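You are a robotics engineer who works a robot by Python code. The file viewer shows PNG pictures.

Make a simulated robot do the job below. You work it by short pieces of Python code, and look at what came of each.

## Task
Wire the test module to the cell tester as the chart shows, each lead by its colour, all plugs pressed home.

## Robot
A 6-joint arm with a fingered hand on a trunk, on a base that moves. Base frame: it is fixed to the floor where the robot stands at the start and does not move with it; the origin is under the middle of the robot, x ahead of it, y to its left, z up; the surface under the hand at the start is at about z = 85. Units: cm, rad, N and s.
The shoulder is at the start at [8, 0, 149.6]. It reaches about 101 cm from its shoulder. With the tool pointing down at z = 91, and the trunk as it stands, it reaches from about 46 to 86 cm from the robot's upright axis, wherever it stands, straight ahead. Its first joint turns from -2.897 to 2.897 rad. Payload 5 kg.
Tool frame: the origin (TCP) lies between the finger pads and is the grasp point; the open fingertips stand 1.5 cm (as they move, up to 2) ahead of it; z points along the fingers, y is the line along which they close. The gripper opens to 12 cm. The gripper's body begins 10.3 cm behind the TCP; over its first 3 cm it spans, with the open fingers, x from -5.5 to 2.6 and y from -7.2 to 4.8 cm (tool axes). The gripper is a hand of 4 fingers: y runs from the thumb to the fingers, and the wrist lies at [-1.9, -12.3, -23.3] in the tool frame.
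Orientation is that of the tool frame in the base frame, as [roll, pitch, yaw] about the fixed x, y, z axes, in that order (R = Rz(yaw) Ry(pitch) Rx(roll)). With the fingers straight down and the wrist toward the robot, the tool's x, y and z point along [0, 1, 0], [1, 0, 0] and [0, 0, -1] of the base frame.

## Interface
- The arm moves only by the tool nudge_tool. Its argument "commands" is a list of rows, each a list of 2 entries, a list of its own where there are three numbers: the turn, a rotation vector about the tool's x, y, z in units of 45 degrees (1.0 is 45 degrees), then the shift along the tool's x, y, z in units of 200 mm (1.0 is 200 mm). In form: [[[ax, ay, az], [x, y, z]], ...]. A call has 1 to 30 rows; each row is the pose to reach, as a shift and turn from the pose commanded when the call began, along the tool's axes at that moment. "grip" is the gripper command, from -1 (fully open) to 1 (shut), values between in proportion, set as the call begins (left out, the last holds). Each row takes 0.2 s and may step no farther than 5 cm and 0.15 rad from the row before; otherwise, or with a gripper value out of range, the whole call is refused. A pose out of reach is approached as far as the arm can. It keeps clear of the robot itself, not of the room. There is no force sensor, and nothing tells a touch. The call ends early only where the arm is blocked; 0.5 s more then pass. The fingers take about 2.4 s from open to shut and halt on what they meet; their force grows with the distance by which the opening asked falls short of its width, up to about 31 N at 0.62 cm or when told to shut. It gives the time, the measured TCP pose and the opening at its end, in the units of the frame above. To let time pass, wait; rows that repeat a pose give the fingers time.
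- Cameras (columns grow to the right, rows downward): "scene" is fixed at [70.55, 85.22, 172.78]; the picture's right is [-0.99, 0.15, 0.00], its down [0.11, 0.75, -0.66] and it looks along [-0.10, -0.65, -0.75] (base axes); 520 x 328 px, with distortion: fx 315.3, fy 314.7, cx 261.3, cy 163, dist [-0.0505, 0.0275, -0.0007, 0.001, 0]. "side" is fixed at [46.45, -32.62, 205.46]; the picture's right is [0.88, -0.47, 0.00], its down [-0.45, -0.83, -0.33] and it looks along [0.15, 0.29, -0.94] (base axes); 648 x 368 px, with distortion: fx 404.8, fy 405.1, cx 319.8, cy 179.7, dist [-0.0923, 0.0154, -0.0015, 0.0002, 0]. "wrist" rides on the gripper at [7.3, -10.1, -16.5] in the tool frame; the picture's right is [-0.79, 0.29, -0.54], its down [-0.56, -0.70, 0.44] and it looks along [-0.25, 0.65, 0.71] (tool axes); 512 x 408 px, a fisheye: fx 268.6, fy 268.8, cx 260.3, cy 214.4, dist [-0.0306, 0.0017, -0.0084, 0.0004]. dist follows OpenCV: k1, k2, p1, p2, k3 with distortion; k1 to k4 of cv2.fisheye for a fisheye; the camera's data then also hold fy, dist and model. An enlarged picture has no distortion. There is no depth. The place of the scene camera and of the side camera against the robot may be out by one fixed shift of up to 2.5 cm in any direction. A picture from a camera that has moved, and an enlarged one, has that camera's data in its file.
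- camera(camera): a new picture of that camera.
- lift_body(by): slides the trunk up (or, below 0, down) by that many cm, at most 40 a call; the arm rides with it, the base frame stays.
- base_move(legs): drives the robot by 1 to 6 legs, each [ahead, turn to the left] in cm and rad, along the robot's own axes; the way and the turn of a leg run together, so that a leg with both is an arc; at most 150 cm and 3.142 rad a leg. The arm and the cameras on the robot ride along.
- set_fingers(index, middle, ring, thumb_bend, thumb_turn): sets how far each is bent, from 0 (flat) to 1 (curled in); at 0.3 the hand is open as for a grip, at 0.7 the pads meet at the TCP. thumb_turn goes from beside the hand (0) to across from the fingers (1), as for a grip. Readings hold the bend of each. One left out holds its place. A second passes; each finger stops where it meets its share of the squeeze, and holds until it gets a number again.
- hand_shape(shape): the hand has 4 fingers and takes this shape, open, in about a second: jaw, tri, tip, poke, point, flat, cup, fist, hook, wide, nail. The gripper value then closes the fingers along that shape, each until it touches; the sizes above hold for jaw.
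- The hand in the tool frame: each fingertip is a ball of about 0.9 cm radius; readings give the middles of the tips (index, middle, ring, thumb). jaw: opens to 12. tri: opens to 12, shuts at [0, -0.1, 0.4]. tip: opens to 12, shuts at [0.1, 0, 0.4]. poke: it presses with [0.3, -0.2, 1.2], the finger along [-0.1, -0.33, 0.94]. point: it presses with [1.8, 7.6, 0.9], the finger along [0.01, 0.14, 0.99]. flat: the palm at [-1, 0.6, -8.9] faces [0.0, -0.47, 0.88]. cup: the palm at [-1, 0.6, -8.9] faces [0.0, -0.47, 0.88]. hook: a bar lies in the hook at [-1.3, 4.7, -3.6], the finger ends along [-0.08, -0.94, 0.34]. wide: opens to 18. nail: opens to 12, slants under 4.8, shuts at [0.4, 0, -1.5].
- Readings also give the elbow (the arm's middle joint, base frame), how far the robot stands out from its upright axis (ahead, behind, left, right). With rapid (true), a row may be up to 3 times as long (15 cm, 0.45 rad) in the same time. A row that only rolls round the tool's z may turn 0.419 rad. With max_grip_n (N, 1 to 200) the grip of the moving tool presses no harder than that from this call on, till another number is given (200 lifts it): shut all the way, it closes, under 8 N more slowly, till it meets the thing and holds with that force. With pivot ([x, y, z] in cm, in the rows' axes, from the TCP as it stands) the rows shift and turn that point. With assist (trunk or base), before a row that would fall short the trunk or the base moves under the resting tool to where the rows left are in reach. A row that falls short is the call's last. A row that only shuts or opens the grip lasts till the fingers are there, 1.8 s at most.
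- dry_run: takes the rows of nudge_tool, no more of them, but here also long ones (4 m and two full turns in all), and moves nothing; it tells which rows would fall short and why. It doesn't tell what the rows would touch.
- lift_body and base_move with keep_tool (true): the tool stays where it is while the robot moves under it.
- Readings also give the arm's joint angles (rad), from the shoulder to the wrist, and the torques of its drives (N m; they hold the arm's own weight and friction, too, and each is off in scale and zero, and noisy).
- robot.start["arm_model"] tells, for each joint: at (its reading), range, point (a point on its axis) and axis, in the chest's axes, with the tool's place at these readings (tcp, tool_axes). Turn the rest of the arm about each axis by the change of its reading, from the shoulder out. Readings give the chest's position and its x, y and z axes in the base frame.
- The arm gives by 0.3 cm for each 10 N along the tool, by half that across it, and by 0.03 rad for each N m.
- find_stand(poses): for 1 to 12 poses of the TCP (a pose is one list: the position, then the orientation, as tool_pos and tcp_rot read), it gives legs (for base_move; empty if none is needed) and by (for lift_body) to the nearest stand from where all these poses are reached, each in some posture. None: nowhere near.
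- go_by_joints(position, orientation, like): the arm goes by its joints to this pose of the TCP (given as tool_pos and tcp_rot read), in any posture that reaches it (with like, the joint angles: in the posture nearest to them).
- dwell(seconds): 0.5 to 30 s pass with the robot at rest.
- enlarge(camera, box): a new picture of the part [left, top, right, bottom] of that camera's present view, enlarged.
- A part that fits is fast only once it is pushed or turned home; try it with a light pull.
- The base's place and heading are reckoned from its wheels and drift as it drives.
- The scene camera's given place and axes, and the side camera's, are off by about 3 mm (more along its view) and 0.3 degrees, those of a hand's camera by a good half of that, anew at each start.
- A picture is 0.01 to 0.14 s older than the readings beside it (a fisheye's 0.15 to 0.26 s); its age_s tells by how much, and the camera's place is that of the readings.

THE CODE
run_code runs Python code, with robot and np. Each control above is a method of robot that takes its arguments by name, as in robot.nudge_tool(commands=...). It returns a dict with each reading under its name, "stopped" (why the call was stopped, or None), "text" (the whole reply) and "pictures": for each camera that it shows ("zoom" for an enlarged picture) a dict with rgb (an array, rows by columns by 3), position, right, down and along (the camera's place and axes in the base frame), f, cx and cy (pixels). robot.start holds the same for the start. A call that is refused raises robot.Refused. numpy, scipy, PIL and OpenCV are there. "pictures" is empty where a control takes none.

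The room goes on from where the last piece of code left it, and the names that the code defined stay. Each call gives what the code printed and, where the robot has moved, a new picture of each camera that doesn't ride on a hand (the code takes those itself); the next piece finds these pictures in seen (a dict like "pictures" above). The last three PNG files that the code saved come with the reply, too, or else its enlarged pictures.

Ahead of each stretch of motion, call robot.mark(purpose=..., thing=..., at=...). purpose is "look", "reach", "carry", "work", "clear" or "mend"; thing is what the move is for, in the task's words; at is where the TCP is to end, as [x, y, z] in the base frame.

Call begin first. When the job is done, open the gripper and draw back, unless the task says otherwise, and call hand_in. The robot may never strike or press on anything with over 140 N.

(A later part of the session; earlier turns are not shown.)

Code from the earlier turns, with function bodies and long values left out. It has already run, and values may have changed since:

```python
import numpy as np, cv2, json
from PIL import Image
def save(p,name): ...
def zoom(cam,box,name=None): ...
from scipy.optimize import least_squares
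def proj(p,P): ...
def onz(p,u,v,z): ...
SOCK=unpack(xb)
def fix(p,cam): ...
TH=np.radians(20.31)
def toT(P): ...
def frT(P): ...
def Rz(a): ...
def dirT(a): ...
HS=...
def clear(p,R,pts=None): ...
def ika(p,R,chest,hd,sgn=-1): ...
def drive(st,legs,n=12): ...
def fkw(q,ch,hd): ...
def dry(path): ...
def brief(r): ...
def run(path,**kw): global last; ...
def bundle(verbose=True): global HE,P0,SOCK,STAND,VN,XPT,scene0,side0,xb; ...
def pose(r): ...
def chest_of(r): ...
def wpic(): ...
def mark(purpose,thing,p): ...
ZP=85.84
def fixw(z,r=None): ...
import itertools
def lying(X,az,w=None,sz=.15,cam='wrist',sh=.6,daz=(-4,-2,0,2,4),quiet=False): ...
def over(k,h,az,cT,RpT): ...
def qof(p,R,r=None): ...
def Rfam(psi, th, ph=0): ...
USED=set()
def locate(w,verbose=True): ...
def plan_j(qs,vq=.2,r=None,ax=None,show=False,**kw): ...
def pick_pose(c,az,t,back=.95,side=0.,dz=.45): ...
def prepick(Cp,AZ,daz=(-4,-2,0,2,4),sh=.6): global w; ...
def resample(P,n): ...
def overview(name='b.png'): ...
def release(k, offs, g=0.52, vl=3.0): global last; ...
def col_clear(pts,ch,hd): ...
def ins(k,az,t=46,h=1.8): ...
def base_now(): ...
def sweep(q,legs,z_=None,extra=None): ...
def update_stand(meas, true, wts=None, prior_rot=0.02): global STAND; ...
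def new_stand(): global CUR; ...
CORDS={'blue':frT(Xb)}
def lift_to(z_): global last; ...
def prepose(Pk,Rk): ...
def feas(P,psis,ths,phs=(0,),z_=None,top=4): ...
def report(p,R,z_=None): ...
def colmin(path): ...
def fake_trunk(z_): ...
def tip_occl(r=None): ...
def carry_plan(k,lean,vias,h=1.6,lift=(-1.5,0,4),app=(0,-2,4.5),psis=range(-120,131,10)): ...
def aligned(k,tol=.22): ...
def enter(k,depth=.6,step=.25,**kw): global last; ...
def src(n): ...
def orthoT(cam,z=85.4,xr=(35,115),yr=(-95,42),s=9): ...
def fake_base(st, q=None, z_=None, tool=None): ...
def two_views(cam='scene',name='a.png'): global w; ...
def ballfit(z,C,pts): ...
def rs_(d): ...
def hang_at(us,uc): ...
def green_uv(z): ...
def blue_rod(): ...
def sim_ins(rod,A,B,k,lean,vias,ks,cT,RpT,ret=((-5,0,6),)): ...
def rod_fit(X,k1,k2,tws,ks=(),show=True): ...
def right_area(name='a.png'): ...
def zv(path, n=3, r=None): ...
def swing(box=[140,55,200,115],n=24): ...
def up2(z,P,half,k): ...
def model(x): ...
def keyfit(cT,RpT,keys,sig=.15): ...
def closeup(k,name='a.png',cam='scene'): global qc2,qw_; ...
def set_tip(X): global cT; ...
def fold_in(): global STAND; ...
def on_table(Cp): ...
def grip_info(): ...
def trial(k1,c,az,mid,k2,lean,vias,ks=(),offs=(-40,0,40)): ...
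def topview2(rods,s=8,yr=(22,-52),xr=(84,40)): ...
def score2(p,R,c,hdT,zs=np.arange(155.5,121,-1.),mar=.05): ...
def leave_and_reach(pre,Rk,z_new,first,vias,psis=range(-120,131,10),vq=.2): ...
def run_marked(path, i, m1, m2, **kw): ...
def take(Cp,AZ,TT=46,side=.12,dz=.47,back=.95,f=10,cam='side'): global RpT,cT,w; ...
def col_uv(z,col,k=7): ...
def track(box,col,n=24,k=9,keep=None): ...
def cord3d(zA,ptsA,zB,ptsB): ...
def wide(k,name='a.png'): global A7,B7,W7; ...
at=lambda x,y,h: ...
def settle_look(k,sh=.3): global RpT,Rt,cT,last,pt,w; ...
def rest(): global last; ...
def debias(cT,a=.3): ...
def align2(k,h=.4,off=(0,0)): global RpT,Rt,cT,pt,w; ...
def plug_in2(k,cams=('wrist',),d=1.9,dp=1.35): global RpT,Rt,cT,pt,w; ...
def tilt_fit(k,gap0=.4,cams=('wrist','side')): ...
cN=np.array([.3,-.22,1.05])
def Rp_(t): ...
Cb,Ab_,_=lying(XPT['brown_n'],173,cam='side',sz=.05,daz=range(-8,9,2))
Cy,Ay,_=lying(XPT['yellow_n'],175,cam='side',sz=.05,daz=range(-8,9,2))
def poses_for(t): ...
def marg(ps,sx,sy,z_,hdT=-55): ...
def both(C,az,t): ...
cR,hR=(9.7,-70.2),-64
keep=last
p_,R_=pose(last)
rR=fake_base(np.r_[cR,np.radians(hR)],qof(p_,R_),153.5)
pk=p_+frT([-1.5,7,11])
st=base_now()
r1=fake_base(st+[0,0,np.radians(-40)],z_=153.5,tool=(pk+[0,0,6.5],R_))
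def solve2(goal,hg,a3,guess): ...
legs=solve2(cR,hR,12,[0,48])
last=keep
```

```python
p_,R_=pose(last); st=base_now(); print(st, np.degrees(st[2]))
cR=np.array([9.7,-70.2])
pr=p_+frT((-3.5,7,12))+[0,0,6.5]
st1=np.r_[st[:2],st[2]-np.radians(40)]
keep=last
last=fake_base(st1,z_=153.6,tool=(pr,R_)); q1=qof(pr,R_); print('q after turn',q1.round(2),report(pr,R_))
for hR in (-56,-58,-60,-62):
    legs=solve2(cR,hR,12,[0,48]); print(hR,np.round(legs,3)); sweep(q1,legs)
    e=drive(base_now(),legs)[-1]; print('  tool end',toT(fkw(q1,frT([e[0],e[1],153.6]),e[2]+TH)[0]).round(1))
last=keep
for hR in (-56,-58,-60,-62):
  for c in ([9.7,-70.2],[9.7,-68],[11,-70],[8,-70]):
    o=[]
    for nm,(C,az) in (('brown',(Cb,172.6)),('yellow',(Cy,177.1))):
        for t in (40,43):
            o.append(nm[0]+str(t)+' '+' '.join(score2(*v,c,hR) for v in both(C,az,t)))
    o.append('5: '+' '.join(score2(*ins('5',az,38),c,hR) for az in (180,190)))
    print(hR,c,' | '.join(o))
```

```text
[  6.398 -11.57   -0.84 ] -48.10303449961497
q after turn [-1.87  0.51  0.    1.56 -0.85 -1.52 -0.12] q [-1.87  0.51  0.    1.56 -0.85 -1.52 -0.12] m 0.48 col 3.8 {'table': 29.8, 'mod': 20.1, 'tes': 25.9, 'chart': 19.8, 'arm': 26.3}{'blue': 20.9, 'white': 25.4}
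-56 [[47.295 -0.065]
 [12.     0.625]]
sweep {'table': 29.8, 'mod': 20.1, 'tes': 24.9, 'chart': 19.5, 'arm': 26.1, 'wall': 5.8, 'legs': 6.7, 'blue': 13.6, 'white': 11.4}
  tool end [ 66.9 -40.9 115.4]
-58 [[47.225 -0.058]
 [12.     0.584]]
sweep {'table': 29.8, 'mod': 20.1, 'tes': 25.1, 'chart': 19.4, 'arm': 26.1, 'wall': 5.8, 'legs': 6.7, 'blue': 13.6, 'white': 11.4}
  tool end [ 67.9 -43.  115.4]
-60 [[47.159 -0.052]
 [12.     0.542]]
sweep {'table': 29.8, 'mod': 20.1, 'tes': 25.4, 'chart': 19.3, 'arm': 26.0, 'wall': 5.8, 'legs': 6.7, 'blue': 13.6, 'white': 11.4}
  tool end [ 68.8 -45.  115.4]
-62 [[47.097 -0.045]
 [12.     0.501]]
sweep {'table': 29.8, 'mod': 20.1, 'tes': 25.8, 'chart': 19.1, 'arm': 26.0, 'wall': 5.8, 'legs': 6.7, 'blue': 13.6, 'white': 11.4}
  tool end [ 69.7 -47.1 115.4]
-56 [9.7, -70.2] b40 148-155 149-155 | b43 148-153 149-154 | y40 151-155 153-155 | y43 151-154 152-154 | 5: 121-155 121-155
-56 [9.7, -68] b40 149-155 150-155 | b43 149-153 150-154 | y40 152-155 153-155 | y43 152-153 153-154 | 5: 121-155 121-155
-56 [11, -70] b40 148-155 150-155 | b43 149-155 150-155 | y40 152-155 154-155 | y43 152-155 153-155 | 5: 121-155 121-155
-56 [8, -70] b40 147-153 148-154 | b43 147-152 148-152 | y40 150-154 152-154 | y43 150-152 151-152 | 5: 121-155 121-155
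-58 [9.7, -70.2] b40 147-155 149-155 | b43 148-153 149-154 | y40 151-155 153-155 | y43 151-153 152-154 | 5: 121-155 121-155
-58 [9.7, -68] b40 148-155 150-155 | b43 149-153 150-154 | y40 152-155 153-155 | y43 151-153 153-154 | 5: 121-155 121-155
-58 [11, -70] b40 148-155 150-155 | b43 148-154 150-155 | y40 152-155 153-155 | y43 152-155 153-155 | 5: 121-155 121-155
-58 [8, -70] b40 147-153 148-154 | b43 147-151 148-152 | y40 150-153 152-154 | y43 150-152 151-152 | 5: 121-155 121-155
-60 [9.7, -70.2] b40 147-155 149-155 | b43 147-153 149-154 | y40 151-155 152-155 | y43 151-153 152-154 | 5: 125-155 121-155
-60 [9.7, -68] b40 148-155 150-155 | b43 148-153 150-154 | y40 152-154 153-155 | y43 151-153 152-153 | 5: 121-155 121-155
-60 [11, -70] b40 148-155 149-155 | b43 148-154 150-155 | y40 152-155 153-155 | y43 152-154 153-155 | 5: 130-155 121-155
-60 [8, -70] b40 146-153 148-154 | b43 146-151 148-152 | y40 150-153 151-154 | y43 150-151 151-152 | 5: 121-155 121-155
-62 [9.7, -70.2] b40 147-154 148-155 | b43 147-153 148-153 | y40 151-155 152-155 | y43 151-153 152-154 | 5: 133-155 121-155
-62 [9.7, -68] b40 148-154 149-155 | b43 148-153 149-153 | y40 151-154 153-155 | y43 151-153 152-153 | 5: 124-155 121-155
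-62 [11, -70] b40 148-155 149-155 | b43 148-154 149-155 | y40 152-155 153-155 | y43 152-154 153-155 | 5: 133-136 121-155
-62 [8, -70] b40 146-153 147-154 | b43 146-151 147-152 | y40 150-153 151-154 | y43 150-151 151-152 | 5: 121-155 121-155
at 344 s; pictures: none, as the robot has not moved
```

```python
release('C3',[(-.3,4.2,4.6),(-3.5,7,12)],g=.54)
lift_to(153.6)
overview()
```

```text
rows 8 joint margin 0.43 at 7 max dq 0.07 {'table': 11.6, 'mod': 2.0, 'tes': 12.9, 'chart': 8.1, 'arm': 14.9} q end [-1.17  0.39  0.    1.77 -0.85 -1.58 -0.18]
t 347.6 T [ 70.59 -17.32 109.11] gap 3.05 tips [0.16, 2.36, 0.54] [-0.05, -2.41, 0.32] q [-1.168, 0.396, 0.0, 1.765, -0.845, -1.576, -0.187] stopped None
  err [ 0.15 -0.13  0.21] [ 0.    -0.001 -0.001]
t 349.0 T [ 70.46 -17.33 115.5 ] gap 3.05 tips [0.16, 2.36, 0.54] [-0.05, -2.41, 0.32] q [-1.166, 0.394, 0.0, 1.766, -0.845, -1.578, -0.188] stopped None
at 349 s; pictures: scene, side, b.png
```

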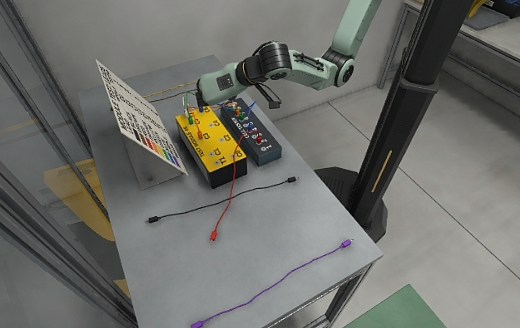

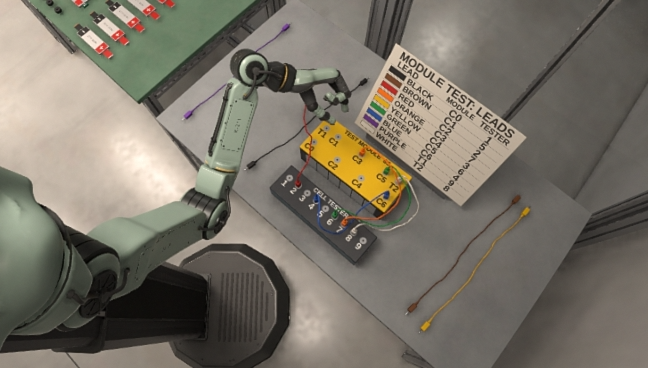

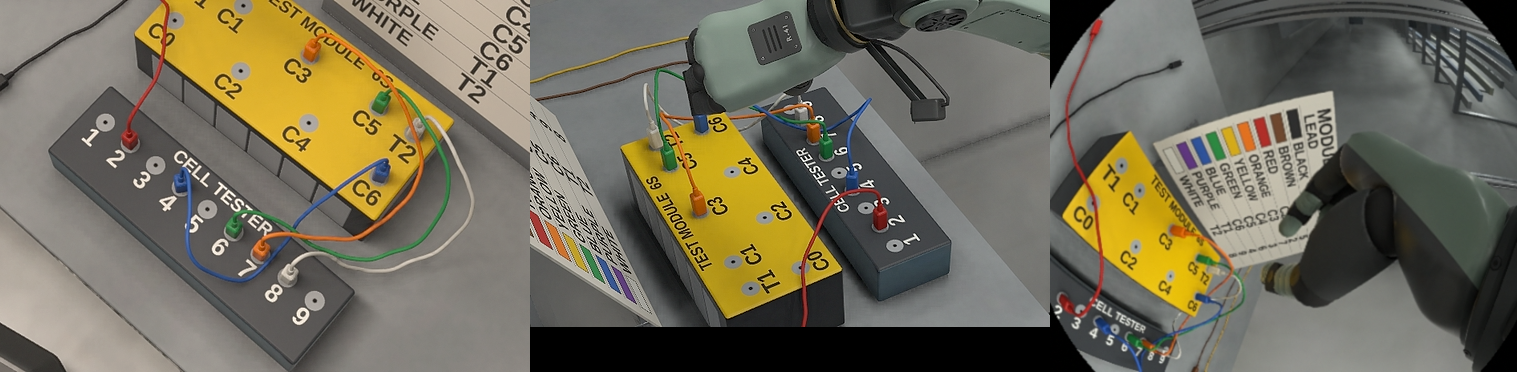

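```python
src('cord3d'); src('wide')
P=frT([54,-28,96]); A7=fix(zoom('side',[280,170,380,250]),'side'); B7=fix(zoom('scene',[205,80,285,140]),'scene')
print(A7['rgb'].shape,B7['rgb'].shape)
save(A7,'a.png'); save(B7,'b.png')
```

```text
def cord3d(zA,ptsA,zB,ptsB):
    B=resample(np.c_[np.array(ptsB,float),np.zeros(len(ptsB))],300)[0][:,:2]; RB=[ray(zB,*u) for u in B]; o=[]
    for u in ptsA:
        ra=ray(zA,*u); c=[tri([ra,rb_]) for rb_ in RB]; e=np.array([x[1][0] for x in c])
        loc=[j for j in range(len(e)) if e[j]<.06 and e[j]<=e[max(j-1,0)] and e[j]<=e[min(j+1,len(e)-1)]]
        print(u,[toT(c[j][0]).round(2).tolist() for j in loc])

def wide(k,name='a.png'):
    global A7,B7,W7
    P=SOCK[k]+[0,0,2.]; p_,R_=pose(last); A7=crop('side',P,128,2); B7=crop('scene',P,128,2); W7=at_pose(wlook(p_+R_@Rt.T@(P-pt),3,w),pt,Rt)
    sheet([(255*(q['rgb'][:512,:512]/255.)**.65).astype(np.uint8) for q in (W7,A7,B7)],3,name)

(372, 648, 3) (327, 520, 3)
at 349 s; pictures: a.png, b.png
```

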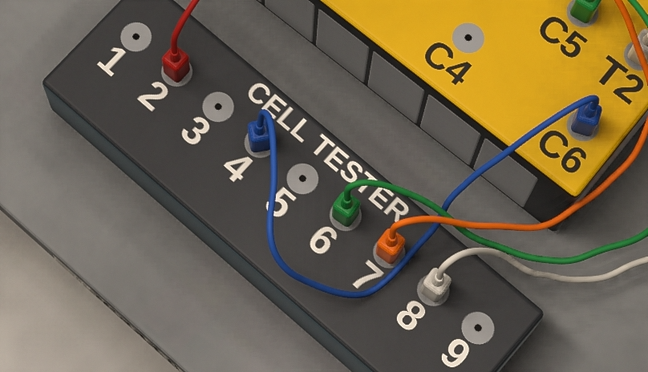

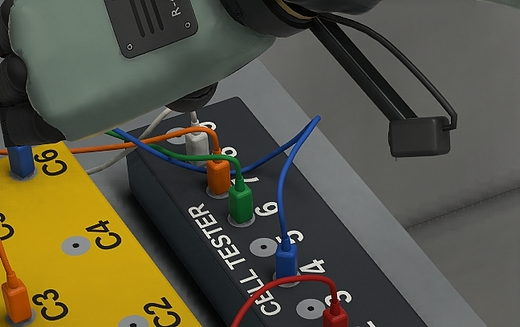

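```python
cord3d(A7,[(266,113),(272,128),(274,160),(272,200),(270,240),(280,265),(305,282),(335,293),(360,294),(380,281),(400,262),(425,232),(445,202),(480,172)],B7,[(286,240),(281,215),(281,190),(290,160),(305,135),(318,118),(304,133),(285,150),(260,163),(240,170),(205,170),(165,158),(130,142),(110,132)])
print(toT(SOCK['4']),toT(SOCK['5']),toT(SOCK['6']))
```

```text
(266, 113) [[54.81, -24.34, 98.17], [54.15, -24.96, 101.15]]
(272, 128) [[54.48, -25.08, 97.48], [53.86, -25.7, 100.47]]
(274, 160) [[53.94, -25.8, 93.54], [52.9, -26.71, 98.46], [52.65, -26.92, 99.63]]
(272, 200) [[50.91, -28.3, 98.82], [50.85, -28.34, 99.11]]
(270, 240) [[49.06, -29.78, 98.65], [49.06, -29.78, 98.67]]
(280, 265) [[48.54, -31.03, 97.44], [48.54, -31.04, 97.47]]
(305, 282) [[49.25, -32.45, 94.58], [49.14, -32.51, 95.11]]
(335, 293) [[50.22, -34.05, 92.89]]
(360, 294) [[51.45, -35.12, 91.64]]
(380, 281) [[52.93, -35.49, 91.38]]
(400, 262) [[54.55, -35.67, 91.82]]
(425, 232) [[56.75, -35.75, 93.15]]
(445, 202) [[58.61, -35.61, 94.77]]
(480, 172) [[60.93, -36.18, 96.72]]
[ 54.78  -23.855  90.982] [ 54.783 -27.455  90.982] [ 54.786 -31.054  90.982]
at 349 s; pictures: none, as the robot has not moved
```

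```python
CORDS['blue']=frT(resample(np.array([(54.8,-23.9,94.6),(54.6,-24.6,97),(52.9,-26.7,98.5),(50.9,-28.3,99),(49.06,-29.8,98.65),(48.54,-31,97.45),(49.2,-32.45,94.8),(50.2,-34,92.9),(51.45,-35.1,91.6),(52.9,-35.5,91.4),(54.55,-35.7,91.8),(56.75,-35.75,93.15),(58.6,-35.6,94.8),(60.9,-36.2,96.7),(66,-38,100),(67.8,-38.8,98.5)]),40)[0])
Pk,Rk=pick_pose(Cb,172.6,42); mark('reach','brown lead, near plug',Pk)
last=robot.base_move(legs=[[0,float(np.radians(-40))]],keep_tool=True); brief(last); print(base_now(),np.degrees(base_now()[2]))
legs=solve2(np.array([9.6,-70.2]),-58,12,[0,48]); print(np.round(legs,3)); sweep(qof(*pose(last)),legs)
```

```text
t 355.3 T [ 70.32 -19.1  115.48] gap 3.05 tips [0.16, 2.36, 0.54] [-0.05, -2.41, 0.32] q [-1.873, 0.524, 0.0, 1.553, -0.852, -1.532, -0.119] stopped None
[  6.261 -11.594  -1.569] -89.88597024999194
[[47.221 -0.001]
 [12.     0.558]]
sweep {'table': 29.8, 'mod': 20.2, 'tes': 25.2, 'chart': 19.5, 'arm': 26.3, 'wall': 5.8, 'legs': 6.8, 'blue': 14.5, 'white': 11.5}
at 355 s; pictures: scene, side
```

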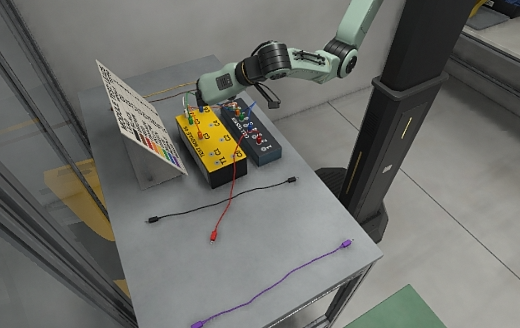

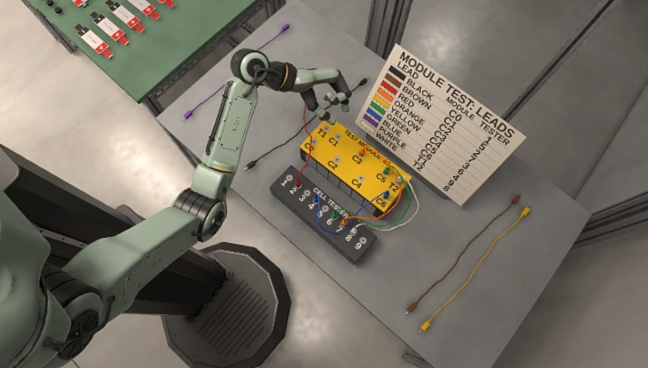

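```python
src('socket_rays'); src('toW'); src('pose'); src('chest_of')
new_stand()
# the tool did not move: use its former place as first guess
p_,R_=pose(last); c,h=chest_of(last); pt=frT([70.46,-17.33,115.5]); a=np.arctan2(*(pt-c)[1::-1])-np.arctan2(*(p_-c)[1::-1]); print(a)
Rt=Rz(a)@R_; pt=c+Rz(a)@(p_-c); fold_in(); print(toT(pose(last)[0]))
w=wpic(); pt,Rt,S=locate(w); print(USED)
```

```text
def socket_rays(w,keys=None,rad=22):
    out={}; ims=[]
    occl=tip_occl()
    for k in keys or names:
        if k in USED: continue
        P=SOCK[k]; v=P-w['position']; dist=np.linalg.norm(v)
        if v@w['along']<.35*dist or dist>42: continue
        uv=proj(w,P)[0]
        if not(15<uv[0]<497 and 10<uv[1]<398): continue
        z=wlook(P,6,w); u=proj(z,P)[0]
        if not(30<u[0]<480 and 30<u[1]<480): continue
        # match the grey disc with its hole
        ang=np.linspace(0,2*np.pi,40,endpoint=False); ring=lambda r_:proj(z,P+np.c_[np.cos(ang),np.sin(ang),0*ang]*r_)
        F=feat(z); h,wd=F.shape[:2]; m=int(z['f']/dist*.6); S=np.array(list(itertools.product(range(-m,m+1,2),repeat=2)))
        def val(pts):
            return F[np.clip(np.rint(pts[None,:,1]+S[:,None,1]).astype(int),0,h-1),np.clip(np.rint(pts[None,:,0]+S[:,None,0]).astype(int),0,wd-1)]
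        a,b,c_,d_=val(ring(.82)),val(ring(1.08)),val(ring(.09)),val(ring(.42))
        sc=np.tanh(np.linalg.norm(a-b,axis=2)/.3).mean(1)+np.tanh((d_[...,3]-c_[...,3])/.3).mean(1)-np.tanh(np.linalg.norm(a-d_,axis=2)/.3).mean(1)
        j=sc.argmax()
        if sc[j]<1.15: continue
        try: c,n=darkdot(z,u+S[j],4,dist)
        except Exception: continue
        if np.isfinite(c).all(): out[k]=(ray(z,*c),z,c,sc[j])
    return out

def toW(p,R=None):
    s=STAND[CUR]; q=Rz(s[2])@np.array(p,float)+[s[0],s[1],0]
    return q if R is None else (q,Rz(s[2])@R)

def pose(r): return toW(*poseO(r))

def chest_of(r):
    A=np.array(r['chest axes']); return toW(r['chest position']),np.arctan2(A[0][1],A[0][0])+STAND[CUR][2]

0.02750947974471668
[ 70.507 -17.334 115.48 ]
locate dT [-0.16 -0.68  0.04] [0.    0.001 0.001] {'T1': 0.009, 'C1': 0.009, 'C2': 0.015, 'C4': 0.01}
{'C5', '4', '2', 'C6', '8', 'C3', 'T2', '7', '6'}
at 355 s; pictures: 1780_zoom.png, 1781_zoom.png, 1782_zoom.png
```

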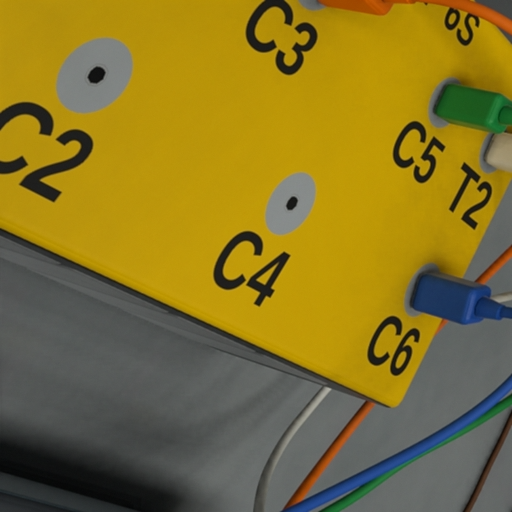

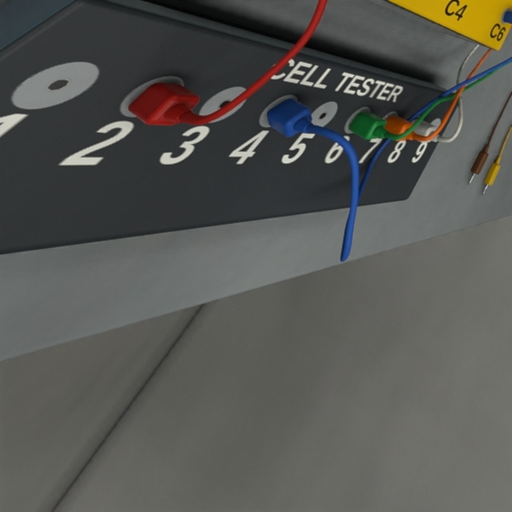

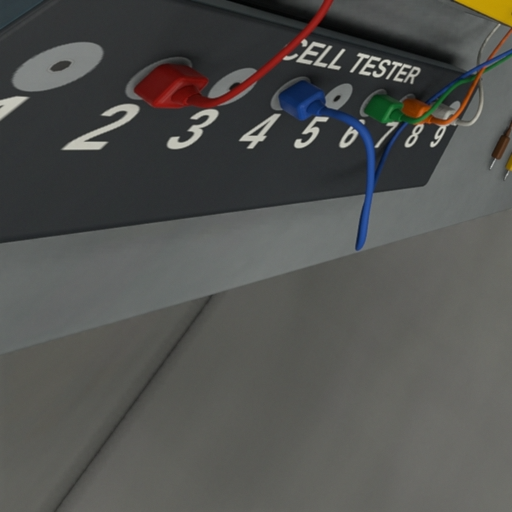

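```python
p_,R_=pose(last); c,h=chest_of(last); a=np.arctan2(*(pt-c)[1::-1])-np.arctan2(*(p_-c)[1::-1]); Rt=Rz(a)@R_; fold_in(); print(a,base_now(),np.degrees(base_now()[2]))
legs=solve2(np.array([9.6,-70.2]),-58,12,[0,48]); print(np.round(legs,3)); sweep(qof(*pose(last)),legs)
last=robot.base_move(legs=[[float(a),float(b)] for a,b in legs]); brief(last); print(base_now(),np.degrees(base_now()[2]))
new_stand(); overview()
```

```text
-0.010708091556268617 [  6.164 -11.584  -1.552] -88.92332161683291
[[47.222 -0.028]
 [12.     0.568]]
sweep {'table': 29.8, 'mod': 20.2, 'tes': 25.2, 'chart': 19.5, 'arm': 26.2, 'wall': 5.8, 'legs': 6.8, 'blue': 14.6, 'white': 11.4}
t 360.2 T [ 67.4  -42.06 115.37] gap 3.05 tips [0.16, 2.36, 0.54] [-0.05, -2.41, 0.32] q [-1.873, 0.524, 0.0, 1.553, -0.852, -1.532, -0.119] stopped None
[  9.361 -70.291  -0.997] -57.11189721845221
at 360 s; pictures: scene, side, b.png
```

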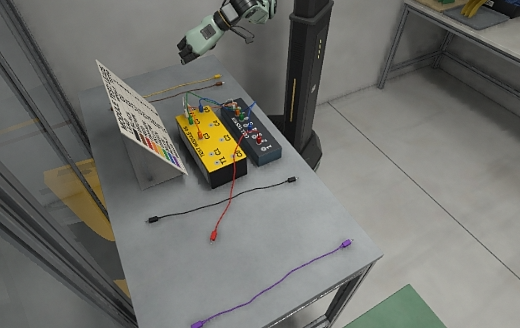

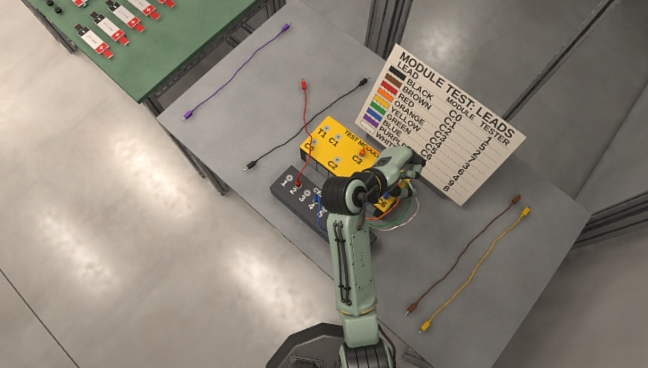

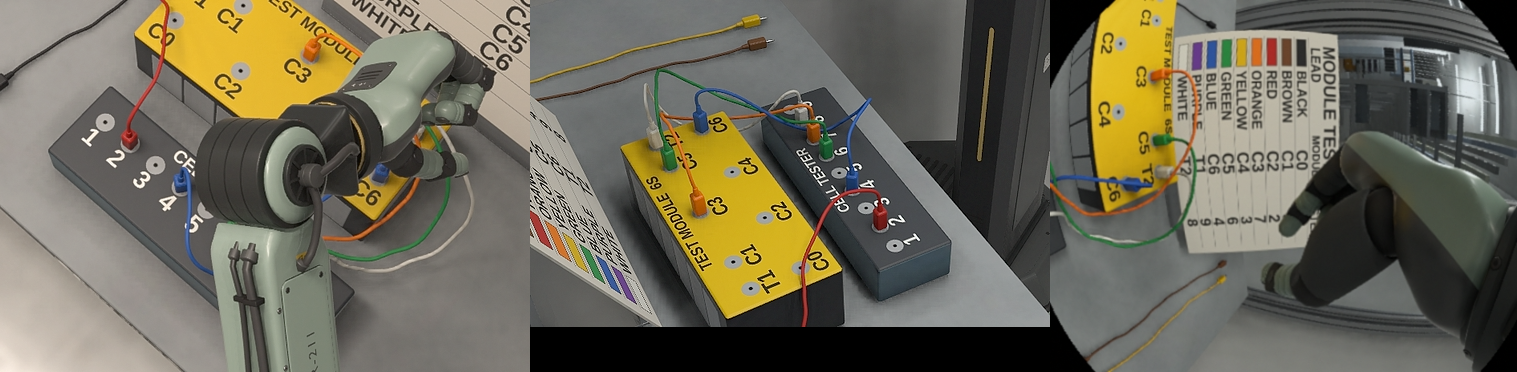

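```python
w=wpic(); im=cv2.resize(w['rgb'],None,fx=2,fy=2,interpolation=cv2.INTER_CUBIC)
for k in ['C4','C2','C1','T1','brown_f','yellow_f']:
    u=proj(w,XPT[k])[0]; print(k,u.round(1)); cv2.circle(im,(int(u[0]*2),int(u[1]*2)),3,(255,0,255),-1)
Image.fromarray(im).save('a.png')
```

```text
C4 [ 82.2 130.2]
C2 [83.6 55.5]
C1 [121.9  29.9]
T1 [125.5   3.4]
brown_f [190.8 292.6]
yellow_f [190.2 309.3]
at 360 s; pictures: a.png
```

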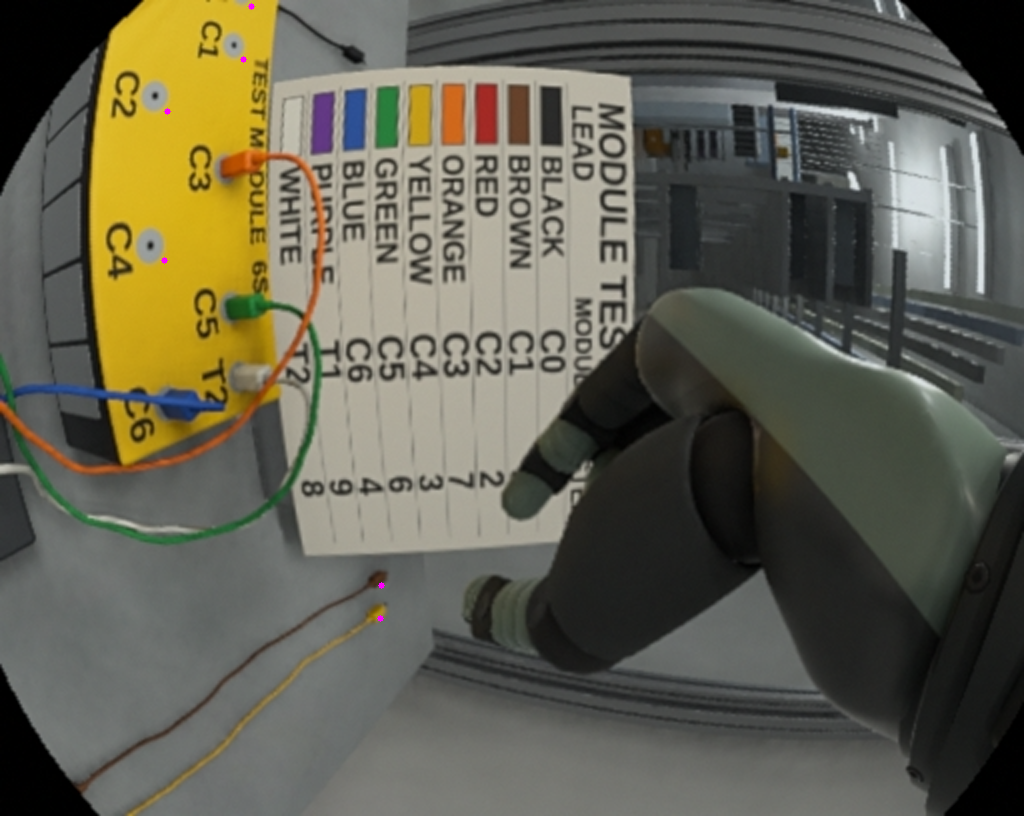

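```python
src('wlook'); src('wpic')
UV={'C4':(75,122.5),'C2':(77,48),'C1':(116.5,22.5),'brown_f':(188.5,289),'yellow_f':(188.5,305.5)}
M=[onz(w,*UV[k],XPT[k][2]) for k in UV]; update_stand(M,[XPT[k] for k in UV],prior_rot=.03)
w=wpic(); pt,Rt,S=locate(w); M=[onz(S[k][1],*S[k][2],SOCK[k][2]) for k in S]; T_=[SOCK[k] for k in S]
for k,az in (('brown_f',-10),('yellow_f',-6)):
    c,a,im=lying(XPT[k],az,w,sz=.02,sh=1.,daz=range(-12,13,4)); M.append(c); T_.append(XPT[k])
update_stand(M,T_,prior_rot=.03); print(base_now(),np.degrees(base_now()[2]))
Image.fromarray(im).save('a.png')
for t in (40,42,44):
    for v in both(Cb,172.6,t): print('b',t,report(*v))
for t in (38,40,42,44):
    for v in both(Cy,177.1,t): print('y',t,report(*v))
```

```text
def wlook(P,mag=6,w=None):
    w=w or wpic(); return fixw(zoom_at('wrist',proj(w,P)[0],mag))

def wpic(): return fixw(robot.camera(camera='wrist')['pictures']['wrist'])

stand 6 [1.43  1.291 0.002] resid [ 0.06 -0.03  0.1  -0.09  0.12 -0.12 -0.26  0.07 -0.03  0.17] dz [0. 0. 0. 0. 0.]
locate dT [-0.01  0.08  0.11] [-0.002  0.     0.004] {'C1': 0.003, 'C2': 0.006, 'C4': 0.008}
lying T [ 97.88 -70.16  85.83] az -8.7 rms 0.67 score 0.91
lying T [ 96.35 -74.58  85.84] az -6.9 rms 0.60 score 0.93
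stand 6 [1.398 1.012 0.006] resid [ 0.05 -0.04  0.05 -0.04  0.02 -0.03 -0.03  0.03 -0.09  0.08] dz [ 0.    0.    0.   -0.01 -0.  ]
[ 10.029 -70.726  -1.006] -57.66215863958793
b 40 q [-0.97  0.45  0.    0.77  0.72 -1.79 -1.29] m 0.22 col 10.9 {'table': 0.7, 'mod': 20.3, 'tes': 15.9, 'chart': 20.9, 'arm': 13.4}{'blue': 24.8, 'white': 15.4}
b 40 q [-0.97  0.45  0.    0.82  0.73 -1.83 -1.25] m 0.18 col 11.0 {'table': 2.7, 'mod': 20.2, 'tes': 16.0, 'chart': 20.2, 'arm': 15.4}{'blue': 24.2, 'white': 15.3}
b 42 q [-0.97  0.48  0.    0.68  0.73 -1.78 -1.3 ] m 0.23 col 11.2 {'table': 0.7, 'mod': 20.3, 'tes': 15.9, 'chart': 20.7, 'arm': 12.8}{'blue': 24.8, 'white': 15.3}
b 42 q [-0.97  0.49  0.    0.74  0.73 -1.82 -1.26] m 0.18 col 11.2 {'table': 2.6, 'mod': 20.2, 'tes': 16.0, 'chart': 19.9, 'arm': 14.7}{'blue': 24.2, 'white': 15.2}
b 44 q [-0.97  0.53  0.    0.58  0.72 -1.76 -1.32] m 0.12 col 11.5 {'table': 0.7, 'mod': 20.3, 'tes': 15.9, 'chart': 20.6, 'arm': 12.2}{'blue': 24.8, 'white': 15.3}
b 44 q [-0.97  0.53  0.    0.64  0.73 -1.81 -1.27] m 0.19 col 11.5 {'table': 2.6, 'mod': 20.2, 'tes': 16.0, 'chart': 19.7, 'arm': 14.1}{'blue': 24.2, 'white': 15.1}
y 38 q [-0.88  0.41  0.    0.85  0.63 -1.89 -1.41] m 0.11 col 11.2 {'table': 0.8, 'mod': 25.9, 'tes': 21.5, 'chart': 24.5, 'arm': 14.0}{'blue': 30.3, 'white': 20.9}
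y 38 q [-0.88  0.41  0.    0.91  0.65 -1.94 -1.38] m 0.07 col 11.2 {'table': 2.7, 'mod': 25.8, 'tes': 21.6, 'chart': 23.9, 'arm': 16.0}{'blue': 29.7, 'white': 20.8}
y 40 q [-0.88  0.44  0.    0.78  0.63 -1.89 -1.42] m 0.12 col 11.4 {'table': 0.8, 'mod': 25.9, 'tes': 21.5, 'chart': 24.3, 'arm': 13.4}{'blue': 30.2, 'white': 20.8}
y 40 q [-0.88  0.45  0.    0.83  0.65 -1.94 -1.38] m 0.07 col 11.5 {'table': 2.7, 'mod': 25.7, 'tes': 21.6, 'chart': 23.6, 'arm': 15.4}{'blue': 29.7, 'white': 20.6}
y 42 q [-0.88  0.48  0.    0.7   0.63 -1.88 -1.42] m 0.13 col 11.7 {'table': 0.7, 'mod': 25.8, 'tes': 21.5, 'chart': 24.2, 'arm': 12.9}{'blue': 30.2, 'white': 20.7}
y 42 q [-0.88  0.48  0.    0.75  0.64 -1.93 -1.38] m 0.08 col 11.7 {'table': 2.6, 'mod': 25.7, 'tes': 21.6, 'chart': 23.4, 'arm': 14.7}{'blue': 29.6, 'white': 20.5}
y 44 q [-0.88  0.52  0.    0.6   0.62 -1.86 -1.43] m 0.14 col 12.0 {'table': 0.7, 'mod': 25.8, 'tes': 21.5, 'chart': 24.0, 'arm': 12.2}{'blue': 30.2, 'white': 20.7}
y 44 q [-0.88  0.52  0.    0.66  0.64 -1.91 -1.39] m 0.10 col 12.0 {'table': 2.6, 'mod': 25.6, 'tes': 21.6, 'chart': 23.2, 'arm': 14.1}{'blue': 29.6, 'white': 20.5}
at 360 s; pictures: a.png
```

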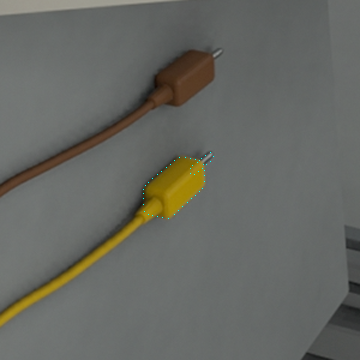

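```python
B8=fix(zoom('scene',[170,78,260,135]),'scene'); W8=fixw(zoom('wrist',[0,60,200,290])); 
save(B8,'a.png'); save(W8,'b.png'); print(B8['rgb'].shape,W8['rgb'].shape)
C8=fix(zoom('side',[340,150,460,260]),'side'); save(C8,'c.png')
```

```text
(327, 520, 3) (512, 512, 3)
at 360 s; pictures: a.png, b.png, c.png
```

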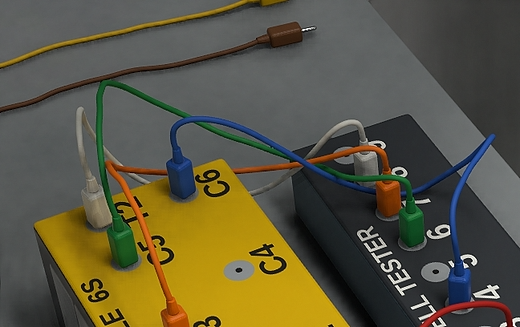

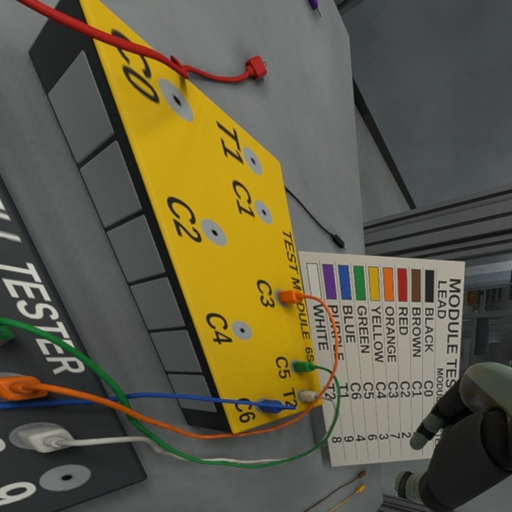

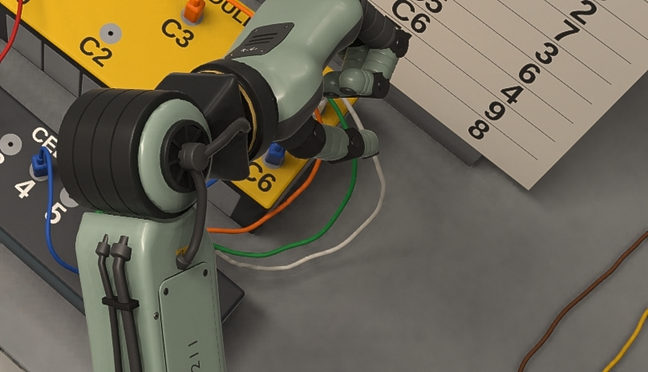

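```python
print('green'); cord3d(W8,[(35,329),(70,348),(100,372),(120,400),(140,425),(170,448),(210,462),(250,465),(285,461),(310,450),(328,430),(336,400),(333,372)],B8,[(412,198),(404,184),(385,179),(350,177),(320,170),(290,158),(240,136),(200,120),(160,102),(125,85),(106,81),(99,95),(99,130),(101,165),(110,195),(118,222)])
print('orange'); cord3d(W8,[(60,390),(100,402),(135,415),(165,429),(195,437),(230,433),(265,425),(295,413),(318,397),(331,370),(335,340),(328,310),(316,298)],B8,[(388,172),(384,156),(370,149),(345,152),(300,165),(255,171),(200,172),(150,171),(122,167),(108,160),(105,150),(110,166),(128,195),(148,235),(162,275),(172,302)])
print('white'); cord3d(C8,[(222,259),(255,267),(290,264),(320,253),(350,237),(372,214),(383,190),(378,165),(362,130),(348,104)],B8,[(362,137),(357,124),(345,123),(325,138),(305,160),(280,180),(250,192),(200,195),(150,184),(120,167),(98,140),(86,115),(79,108),(79,135),(88,172)])
```

```text
green
(35, 329) [[55.8, -31.19, 96.61]]
(70, 348) [[56.64, -32.21, 96.36]]
(100, 372) [[57.46, -33.8, 95.62]]
(120, 400) [[57.97, -36.01, 94.5]]
(140, 425) [[58.58, -38.42, 93.59]]
(170, 448) [[59.75, -41.24, 93.21]]
(210, 462) [[61.83, -43.82, 93.86]]
(250, 465) [[64.52, -45.47, 95.38], [70.16, -50.89, 84.04]]
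(285, 461) [[67.17, -45.96, 97.7], [70.85, -49.0, 92.07]]
(310, 450) [[69.09, -44.88, 100.14], [70.96, -46.16, 97.87]]
(328, 430) [[70.26, -42.14, 102.6], [71.48, -42.74, 101.38]]
(336, 400) [[70.23, -37.96, 104.62], [72.79, -38.64, 102.29]]
(333, 372) [[69.44, -34.55, 105.47], [73.97, -34.95, 101.38]]
orange
(60, 390) [[55.57, -34.74, 96.61]]
(100, 402) [[56.7, -35.76, 96.34]]
(135, 415) [[58.18, -37.25, 95.15]]
(165, 429) [[59.83, -39.25, 93.63]]
(195, 437) [[61.82, -40.99, 92.78]]
(230, 433) [[64.54, -41.51, 93.35], [69.19, -44.57, 83.25]]
(265, 425) [[67.79, -41.48, 94.59], [70.29, -42.78, 90.41]]
(295, 413) [[70.68, -40.43, 96.72], [71.7, -40.83, 95.41]]
(318, 397) [[72.59, -38.37, 99.38], [72.69, -38.38, 99.26]]
(331, 370) [[73.04, -34.61, 101.93], [73.43, -34.63, 101.55]]
(335, 340) [[72.23, -30.95, 103.89], [73.67, -30.81, 102.65]]
(328, 310) [[70.4, -28.12, 105.05], [73.77, -27.25, 102.08]]
(316, 298) [[68.9, -27.32, 105.07], [73.81, -25.75, 100.41]]
white
(222, 259) [[58.96, -41.03, 91.93]]
(255, 267) [[61.04, -43.51, 89.03]]
(290, 264) [[63.65, -45.66, 87.86]]
(320, 253) [[66.13, -47.05, 88.15]]
(350, 237) [[68.59, -48.14, 89.53]]
(372, 214) [[70.51, -48.29, 92.53]]
(383, 190) [[71.4, -47.66, 96.38], [72.27, -47.68, 94.07]]
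(378, 165) [[72.09, -46.03, 98.41], [72.58, -46.03, 97.17]]
(362, 130) [[72.77, -43.25, 100.6], [73.16, -43.22, 99.63]]
(348, 104) [[73.18, -41.1, 102.12], [73.61, -41.05, 101.08]]
at 360 s; pictures: none, as the robot has not moved
```

```python
mkc=lambda L:frT(resample(np.array(L,float),40)[0])
CORDS['green']=mkc([(54.8,-31.05,94.6),(55.8,-31.19,96.61),(57.46,-33.8,95.62),(58.58,-38.42,93.59),(59.75,-41.24,93.21),(61.83,-43.82,93.86),(64.52,-45.47,95.38),(67.17,-45.96,97.7),(69.09,-44.88,100.14),(70.9,-42.4,102),(72.79,-38.64,102.29),(73.97,-34.95,101.38),(74,-34.1,98.5)])
CORDS['orange']=mkc([(54.8,-34.65,94.6),(55.57,-34.74,96.61),(58.18,-37.25,95.15),(59.83,-39.25,93.63),(61.82,-40.99,92.78),(64.54,-41.51,93.35),(67.79,-41.48,94.59),(70.68,-40.43,96.72),(72.6,-38.37,99.3),(73.3,-34.6,101.7),(73.67,-30.81,102.65),(73.77,-27.25,102.08),(73.81,-25.75,100.41),(73.7,-25.1,98.5)])
CORDS['white']=mkc([(54.8,-38.25,94.6),(55.5,-38.6,96.3),(57.2,-39.6,95),(58.96,-41.03,91.93),(61.04,-43.51,89.03),(63.65,-45.66,87.86),(66.13,-47.05,88.15),(68.59,-48.14,89.53),(70.51,-48.29,92.53),(71.9,-47.66,95.4),(72.4,-46.03,97.8),(73,-43.25,100),(73.5,-41.1,101.2),(74,-39,100.5),(74.1,-38.6,98.5)])
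keep=last; stA=np.array([6.3,-11.6,np.radians(-48)])
def pick_eval(C,az,t,st):
    p,R=pick_pose(C,az,t); A=np.c_[HS[:,:3]@R.T+p,HS[:,3]]; cl=clear(p,R)
    cc=min((np.linalg.norm(A[:,None,:3]-Cc[None],axis=2)-A[:,3:]).min() for Cc in CORDS.values())
    return 'z %s box %.1f chart %.1f cords %.1f'%(score2(p,R,st[:2],np.degrees(st[2])),min(cl['mod'],cl['tes']),cl['chart'],cc)
for x,y in ((72,-62),(70,-60),(68,-58),(66,-58),(66,-61),(64,-58),(62,-59),(74,-57)):
    for az in (10,-5,-20,-35):
        C=frT([x,y,ZP]); b=toT(C-dirT(az)*2.5)
        print(x,y,az,'d %.1f'%np.hypot(b[0]-54.8,b[1]+27.45),pick_eval(C,az,46,stA))
```

```text
72 -62 10 d 38.0 z 121-152 box 8.7 chart 12.0 cords 8.5
72 -62 -5 d 37.4 z 126-153 box 6.1 chart 11.3 cords 5.8
72 -62 -20 d 36.8 z 130-151 box 3.8 chart 10.6 cords 2.0
72 -62 -35 d 36.4 z 131-148 box 1.1 chart 9.8 cords -0.7
70 -60 10 d 35.4 z 121-155 box 7.5 chart 13.6 cords 8.4
70 -60 -5 d 34.7 z 123-155 box 4.9 chart 13.2 cords 4.9
70 -60 -20 d 34.2 z 129-154 box 3.5 chart 12.4 cords 1.3
70 -60 -35 d 33.8 z 132-151 box 0.4 chart 11.7 cords -1.1
68 -58 10 d 32.8 z 121-155 box 6.3 chart 15.0 cords 7.2
68 -58 -5 d 32.2 z 122-155 box 4.1 chart 15.1 cords 4.5
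68 -58 -20 d 31.6 z 127-155 box 2.0 chart 14.4 cords 0.6
68 -58 -35 d 31.2 z 131-153 box 0.9 chart 13.6 cords -0.4
66 -58 10 d 32.2 z 121-155 box 6.3 chart 16.9 cords 8.0
66 -58 -5 d 31.6 z 121-155 box 4.1 chart 17.1 cords 5.7
66 -58 -20 d 31.0 z 124-155 box 2.0 chart 16.4 cords 1.4
66 -58 -35 d 30.5 z 131-155 box 0.4 chart 15.6 cords -0.3
66 -61 10 d 35.1 z 121-155 box 8.5 chart 17.7 cords 10.7
66 -61 -5 d 34.5 z 121-155 box 5.5 chart 17.1 cords 7.7
66 -61 -20 d 33.9 z 123-155 box 4.0 chart 16.4 cords 2.6
66 -61 -35 d 33.4 z 130-154 box 2.5 chart 15.6 cords 0.7
64 -58 10 d 31.7 z 121-155 box 6.6 chart 18.9 cords 8.8
64 -58 -5 d 31.1 z 121-155 box 4.1 chart 19.1 cords 7.2
64 -58 -20 d 30.5 z 122-155 box 2.0 chart 18.4 cords 2.5
64 -58 -35 d 30.0 z 129-155 box 0.4 chart 17.6 cords -0.8
62 -59 10 d 32.3 z 121-155 box 7.9 chart 21.0 cords 10.6
62 -59 -5 d 31.7 z 121-155 box 4.7 chart 21.1 cords 9.2
62 -59 -20 d 31.1 z 121-155 box 2.9 chart 20.4 cords 4.2
62 -59 -35 d 30.6 z 125-155 box 0.9 chart 19.6 cords 0.2
74 -57 10 d 34.3 z 125-154 box 5.7 chart 9.0 cords 4.6
74 -57 -5 d 33.8 z 129-154 box 3.8 chart 9.2 cords 1.8
74 -57 -20 d 33.3 z 131-152 box 0.4 chart 8.4 cords -1.7
74 -57 -35 d 32.9 z 134-148 box -0.9 chart 7.6 cords -2.5
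at 360 s; pictures: none, as the robot has not moved
```

```python
ch,hd=chest_of(last); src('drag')
for P in ((52,-60,100),(54,-52,112),(52,-55,120),(50,-57,124),(54,-57,126),(52,-50,111),(52,-38,106)):
    print(P)
    for th in (42,20,0,-20,-35,-48):
        o=[]
        for psi,ph in itertools.product(range(40,131,10),(-30,-20,-10,0,10)):
            q,m,pts=ika(frT(P),Rfam(psi,th,ph),ch,hd); o.append((round(min(m,(col_clear(pts,ch,hd)-1)/10),2),psi,ph,q.round(2).tolist()))
        o.sort(key=lambda t:-t[0]); good=[t for t in o if t[0]>.1]
        print('   th',th,len(good),sorted(good,key=lambda t:abs(t[1]-88)+abs(t[2])*1.5)[:1] or o[:1])
print(report(*ins('5',180,40)))
```

```text
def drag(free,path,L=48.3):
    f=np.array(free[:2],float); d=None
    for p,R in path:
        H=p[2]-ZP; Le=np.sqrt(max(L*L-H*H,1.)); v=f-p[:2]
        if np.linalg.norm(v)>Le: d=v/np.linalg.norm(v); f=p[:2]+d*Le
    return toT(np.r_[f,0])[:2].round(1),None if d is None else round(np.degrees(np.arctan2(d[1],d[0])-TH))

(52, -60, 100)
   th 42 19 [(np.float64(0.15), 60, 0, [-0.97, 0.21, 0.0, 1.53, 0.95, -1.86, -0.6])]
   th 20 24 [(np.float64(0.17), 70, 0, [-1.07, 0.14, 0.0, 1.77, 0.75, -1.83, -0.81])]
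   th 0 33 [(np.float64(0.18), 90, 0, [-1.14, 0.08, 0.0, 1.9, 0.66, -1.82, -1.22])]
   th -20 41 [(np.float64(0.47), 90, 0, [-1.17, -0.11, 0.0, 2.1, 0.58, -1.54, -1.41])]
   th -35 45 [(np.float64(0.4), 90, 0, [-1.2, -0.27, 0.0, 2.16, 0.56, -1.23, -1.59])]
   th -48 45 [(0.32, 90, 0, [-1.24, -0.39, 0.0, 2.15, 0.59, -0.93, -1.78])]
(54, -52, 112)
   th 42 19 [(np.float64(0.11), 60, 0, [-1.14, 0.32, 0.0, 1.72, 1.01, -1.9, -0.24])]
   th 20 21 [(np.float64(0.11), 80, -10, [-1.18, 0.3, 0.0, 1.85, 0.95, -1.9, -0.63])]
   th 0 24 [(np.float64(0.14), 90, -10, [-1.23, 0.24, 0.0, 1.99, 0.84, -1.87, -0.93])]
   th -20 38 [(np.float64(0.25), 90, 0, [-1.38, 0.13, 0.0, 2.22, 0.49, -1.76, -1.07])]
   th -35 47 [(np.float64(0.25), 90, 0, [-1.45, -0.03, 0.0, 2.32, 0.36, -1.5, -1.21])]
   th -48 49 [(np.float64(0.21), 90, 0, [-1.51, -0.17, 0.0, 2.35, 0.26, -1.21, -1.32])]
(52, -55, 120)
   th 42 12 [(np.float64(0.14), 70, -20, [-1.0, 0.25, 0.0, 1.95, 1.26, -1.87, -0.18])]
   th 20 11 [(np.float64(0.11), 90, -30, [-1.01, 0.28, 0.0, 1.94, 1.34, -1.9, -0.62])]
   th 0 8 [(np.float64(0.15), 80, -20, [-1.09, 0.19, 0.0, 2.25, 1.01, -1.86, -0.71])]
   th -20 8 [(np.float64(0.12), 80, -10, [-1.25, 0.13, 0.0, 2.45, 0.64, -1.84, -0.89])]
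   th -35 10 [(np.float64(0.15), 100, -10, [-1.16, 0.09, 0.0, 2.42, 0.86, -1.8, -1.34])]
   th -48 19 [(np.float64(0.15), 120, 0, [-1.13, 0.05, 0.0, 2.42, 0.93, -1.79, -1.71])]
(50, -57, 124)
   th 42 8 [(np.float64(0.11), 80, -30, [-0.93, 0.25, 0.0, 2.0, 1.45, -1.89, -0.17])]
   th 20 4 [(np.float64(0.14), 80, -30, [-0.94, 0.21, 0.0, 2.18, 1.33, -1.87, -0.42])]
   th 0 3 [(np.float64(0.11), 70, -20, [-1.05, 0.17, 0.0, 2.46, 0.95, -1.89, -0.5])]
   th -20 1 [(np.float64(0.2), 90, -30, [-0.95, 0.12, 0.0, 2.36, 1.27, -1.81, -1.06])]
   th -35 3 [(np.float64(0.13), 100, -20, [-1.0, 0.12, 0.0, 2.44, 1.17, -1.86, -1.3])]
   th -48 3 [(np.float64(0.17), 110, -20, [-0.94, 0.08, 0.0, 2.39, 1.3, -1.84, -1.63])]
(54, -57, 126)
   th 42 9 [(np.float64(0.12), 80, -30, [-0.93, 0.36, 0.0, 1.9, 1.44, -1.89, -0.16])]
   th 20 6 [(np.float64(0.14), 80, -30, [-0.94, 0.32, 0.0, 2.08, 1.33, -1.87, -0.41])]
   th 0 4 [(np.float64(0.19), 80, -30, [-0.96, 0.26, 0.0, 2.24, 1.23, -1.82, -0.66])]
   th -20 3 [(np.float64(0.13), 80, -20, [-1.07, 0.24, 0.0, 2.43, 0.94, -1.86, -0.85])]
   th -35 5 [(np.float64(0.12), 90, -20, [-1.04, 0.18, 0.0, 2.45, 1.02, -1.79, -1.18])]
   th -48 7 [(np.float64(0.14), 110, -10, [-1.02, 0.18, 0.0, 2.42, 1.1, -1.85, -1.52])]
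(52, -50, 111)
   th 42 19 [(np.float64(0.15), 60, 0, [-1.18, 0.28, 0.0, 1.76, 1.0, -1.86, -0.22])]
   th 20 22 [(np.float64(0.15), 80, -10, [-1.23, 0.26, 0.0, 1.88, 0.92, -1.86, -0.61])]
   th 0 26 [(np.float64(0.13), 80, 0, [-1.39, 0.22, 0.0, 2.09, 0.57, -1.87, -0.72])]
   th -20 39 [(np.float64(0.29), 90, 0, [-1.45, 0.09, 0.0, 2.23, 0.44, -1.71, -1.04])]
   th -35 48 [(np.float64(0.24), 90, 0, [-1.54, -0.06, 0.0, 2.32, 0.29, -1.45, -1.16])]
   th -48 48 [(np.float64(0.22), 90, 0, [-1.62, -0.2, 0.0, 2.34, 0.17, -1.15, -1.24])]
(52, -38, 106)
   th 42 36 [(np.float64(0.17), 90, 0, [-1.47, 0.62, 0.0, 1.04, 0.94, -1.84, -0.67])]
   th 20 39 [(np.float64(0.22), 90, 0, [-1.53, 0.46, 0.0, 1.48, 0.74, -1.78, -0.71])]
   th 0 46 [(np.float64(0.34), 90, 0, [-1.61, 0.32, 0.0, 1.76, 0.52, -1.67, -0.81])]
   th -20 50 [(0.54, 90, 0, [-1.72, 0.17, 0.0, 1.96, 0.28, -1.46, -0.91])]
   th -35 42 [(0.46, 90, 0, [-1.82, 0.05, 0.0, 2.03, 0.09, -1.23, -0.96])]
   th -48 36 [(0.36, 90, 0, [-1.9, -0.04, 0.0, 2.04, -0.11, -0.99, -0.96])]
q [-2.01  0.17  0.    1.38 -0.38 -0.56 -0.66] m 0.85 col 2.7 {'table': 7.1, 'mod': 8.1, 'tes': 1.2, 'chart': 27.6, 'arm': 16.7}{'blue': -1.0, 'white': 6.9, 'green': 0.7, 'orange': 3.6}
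at 360 s; pictures: none, as the robot has not moved
```

```python
TT=42; Pk,Rk=pick_pose(Cb,172.6,TT); pre=prepose(Pk,Rk); qa=qof(pre,Rk); print(qa.round(2))
path=plan_j([qof(pre+frT([3,.5,5]),Rk),qa],show=True,ramp=3); print(colmin(path)); print(dry(path))
```

```text
[-0.97  0.49  0.    0.76  0.74 -1.84 -1.24]
rows 19 joint margin 0.08 at 15 max dq 0.15 {'table': 3.4, 'mod': 10.3, 'tes': 13.0, 'chart': 16.3, 'arm': 15.5} q end [-0.97  0.49  0.    0.76  0.74 -1.84 -1.24]
   [ 68.4 -43.3 114.9]  z [ 0.32 -0.63 -0.71]
   [ 67.9 -46.6 109. ]  z [ 0.09 -0.56 -0.82]
   [ 65.7 -50.5 103.9]  z [-0.2  -0.43 -0.88]
   [ 63.  -54.6 101.2]  z [-0.43 -0.27 -0.86]
   [ 60.3 -59.4  99.3]  z [-0.59 -0.07 -0.81]
   [ 55.7 -64.6  94. ]  z [-0.66  0.09 -0.74]
   [ 52.6 -65.1  88.9]  z [-0.66  0.09 -0.74]
   [ 52.6 -65.1  88.9]  z [-0.66  0.09 -0.74]
3.9
every row is in reach
fingertips at the last pose, as now bent (base frame): [[69.3, -42.2, 88.6], [74.7, -43.8, 92.4], [77.1, -43.7, 91.6], [70.6, -46.7, 88.6]]
None
at 360 s; pictures: scene, side
```

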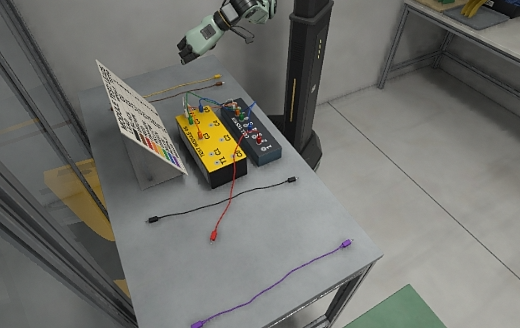

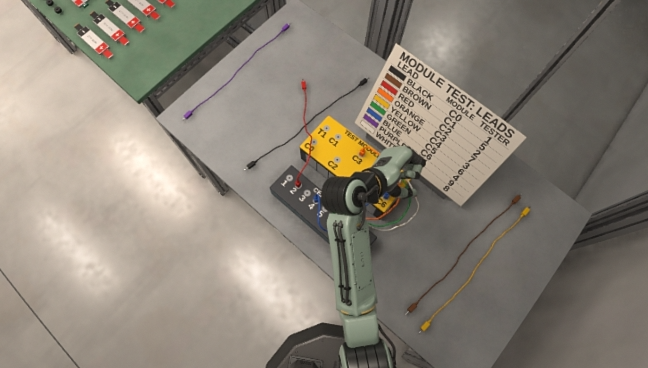

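```python
mark('reach','brown lead, near plug',Pk); run(path,grip=.55); rest()
Cp,AZ=prepick(Cb,172.6); print(toT(Cb),toT(on_table(Cp)))
```

```text
t 364.5 T [ 52.44 -65.17  88.94] gap 2.87 tips [0.16, 2.36, 0.54] [0.01, -2.4, 0.26] q [-0.969, 0.485, 0.0, 0.766, 0.742, -1.843, -1.246] stopped None
  err [-0.13 -0.02  0.04] [0.004 0.003 0.001]
lying T [ 50.33 -64.99  85.83] az 173.9 rms 0.76 score 0.78
[ 50.167 -64.814  85.824] [ 50.33  -64.991  85.84 ]
at 365 s; pictures: scene, side, a.png
```

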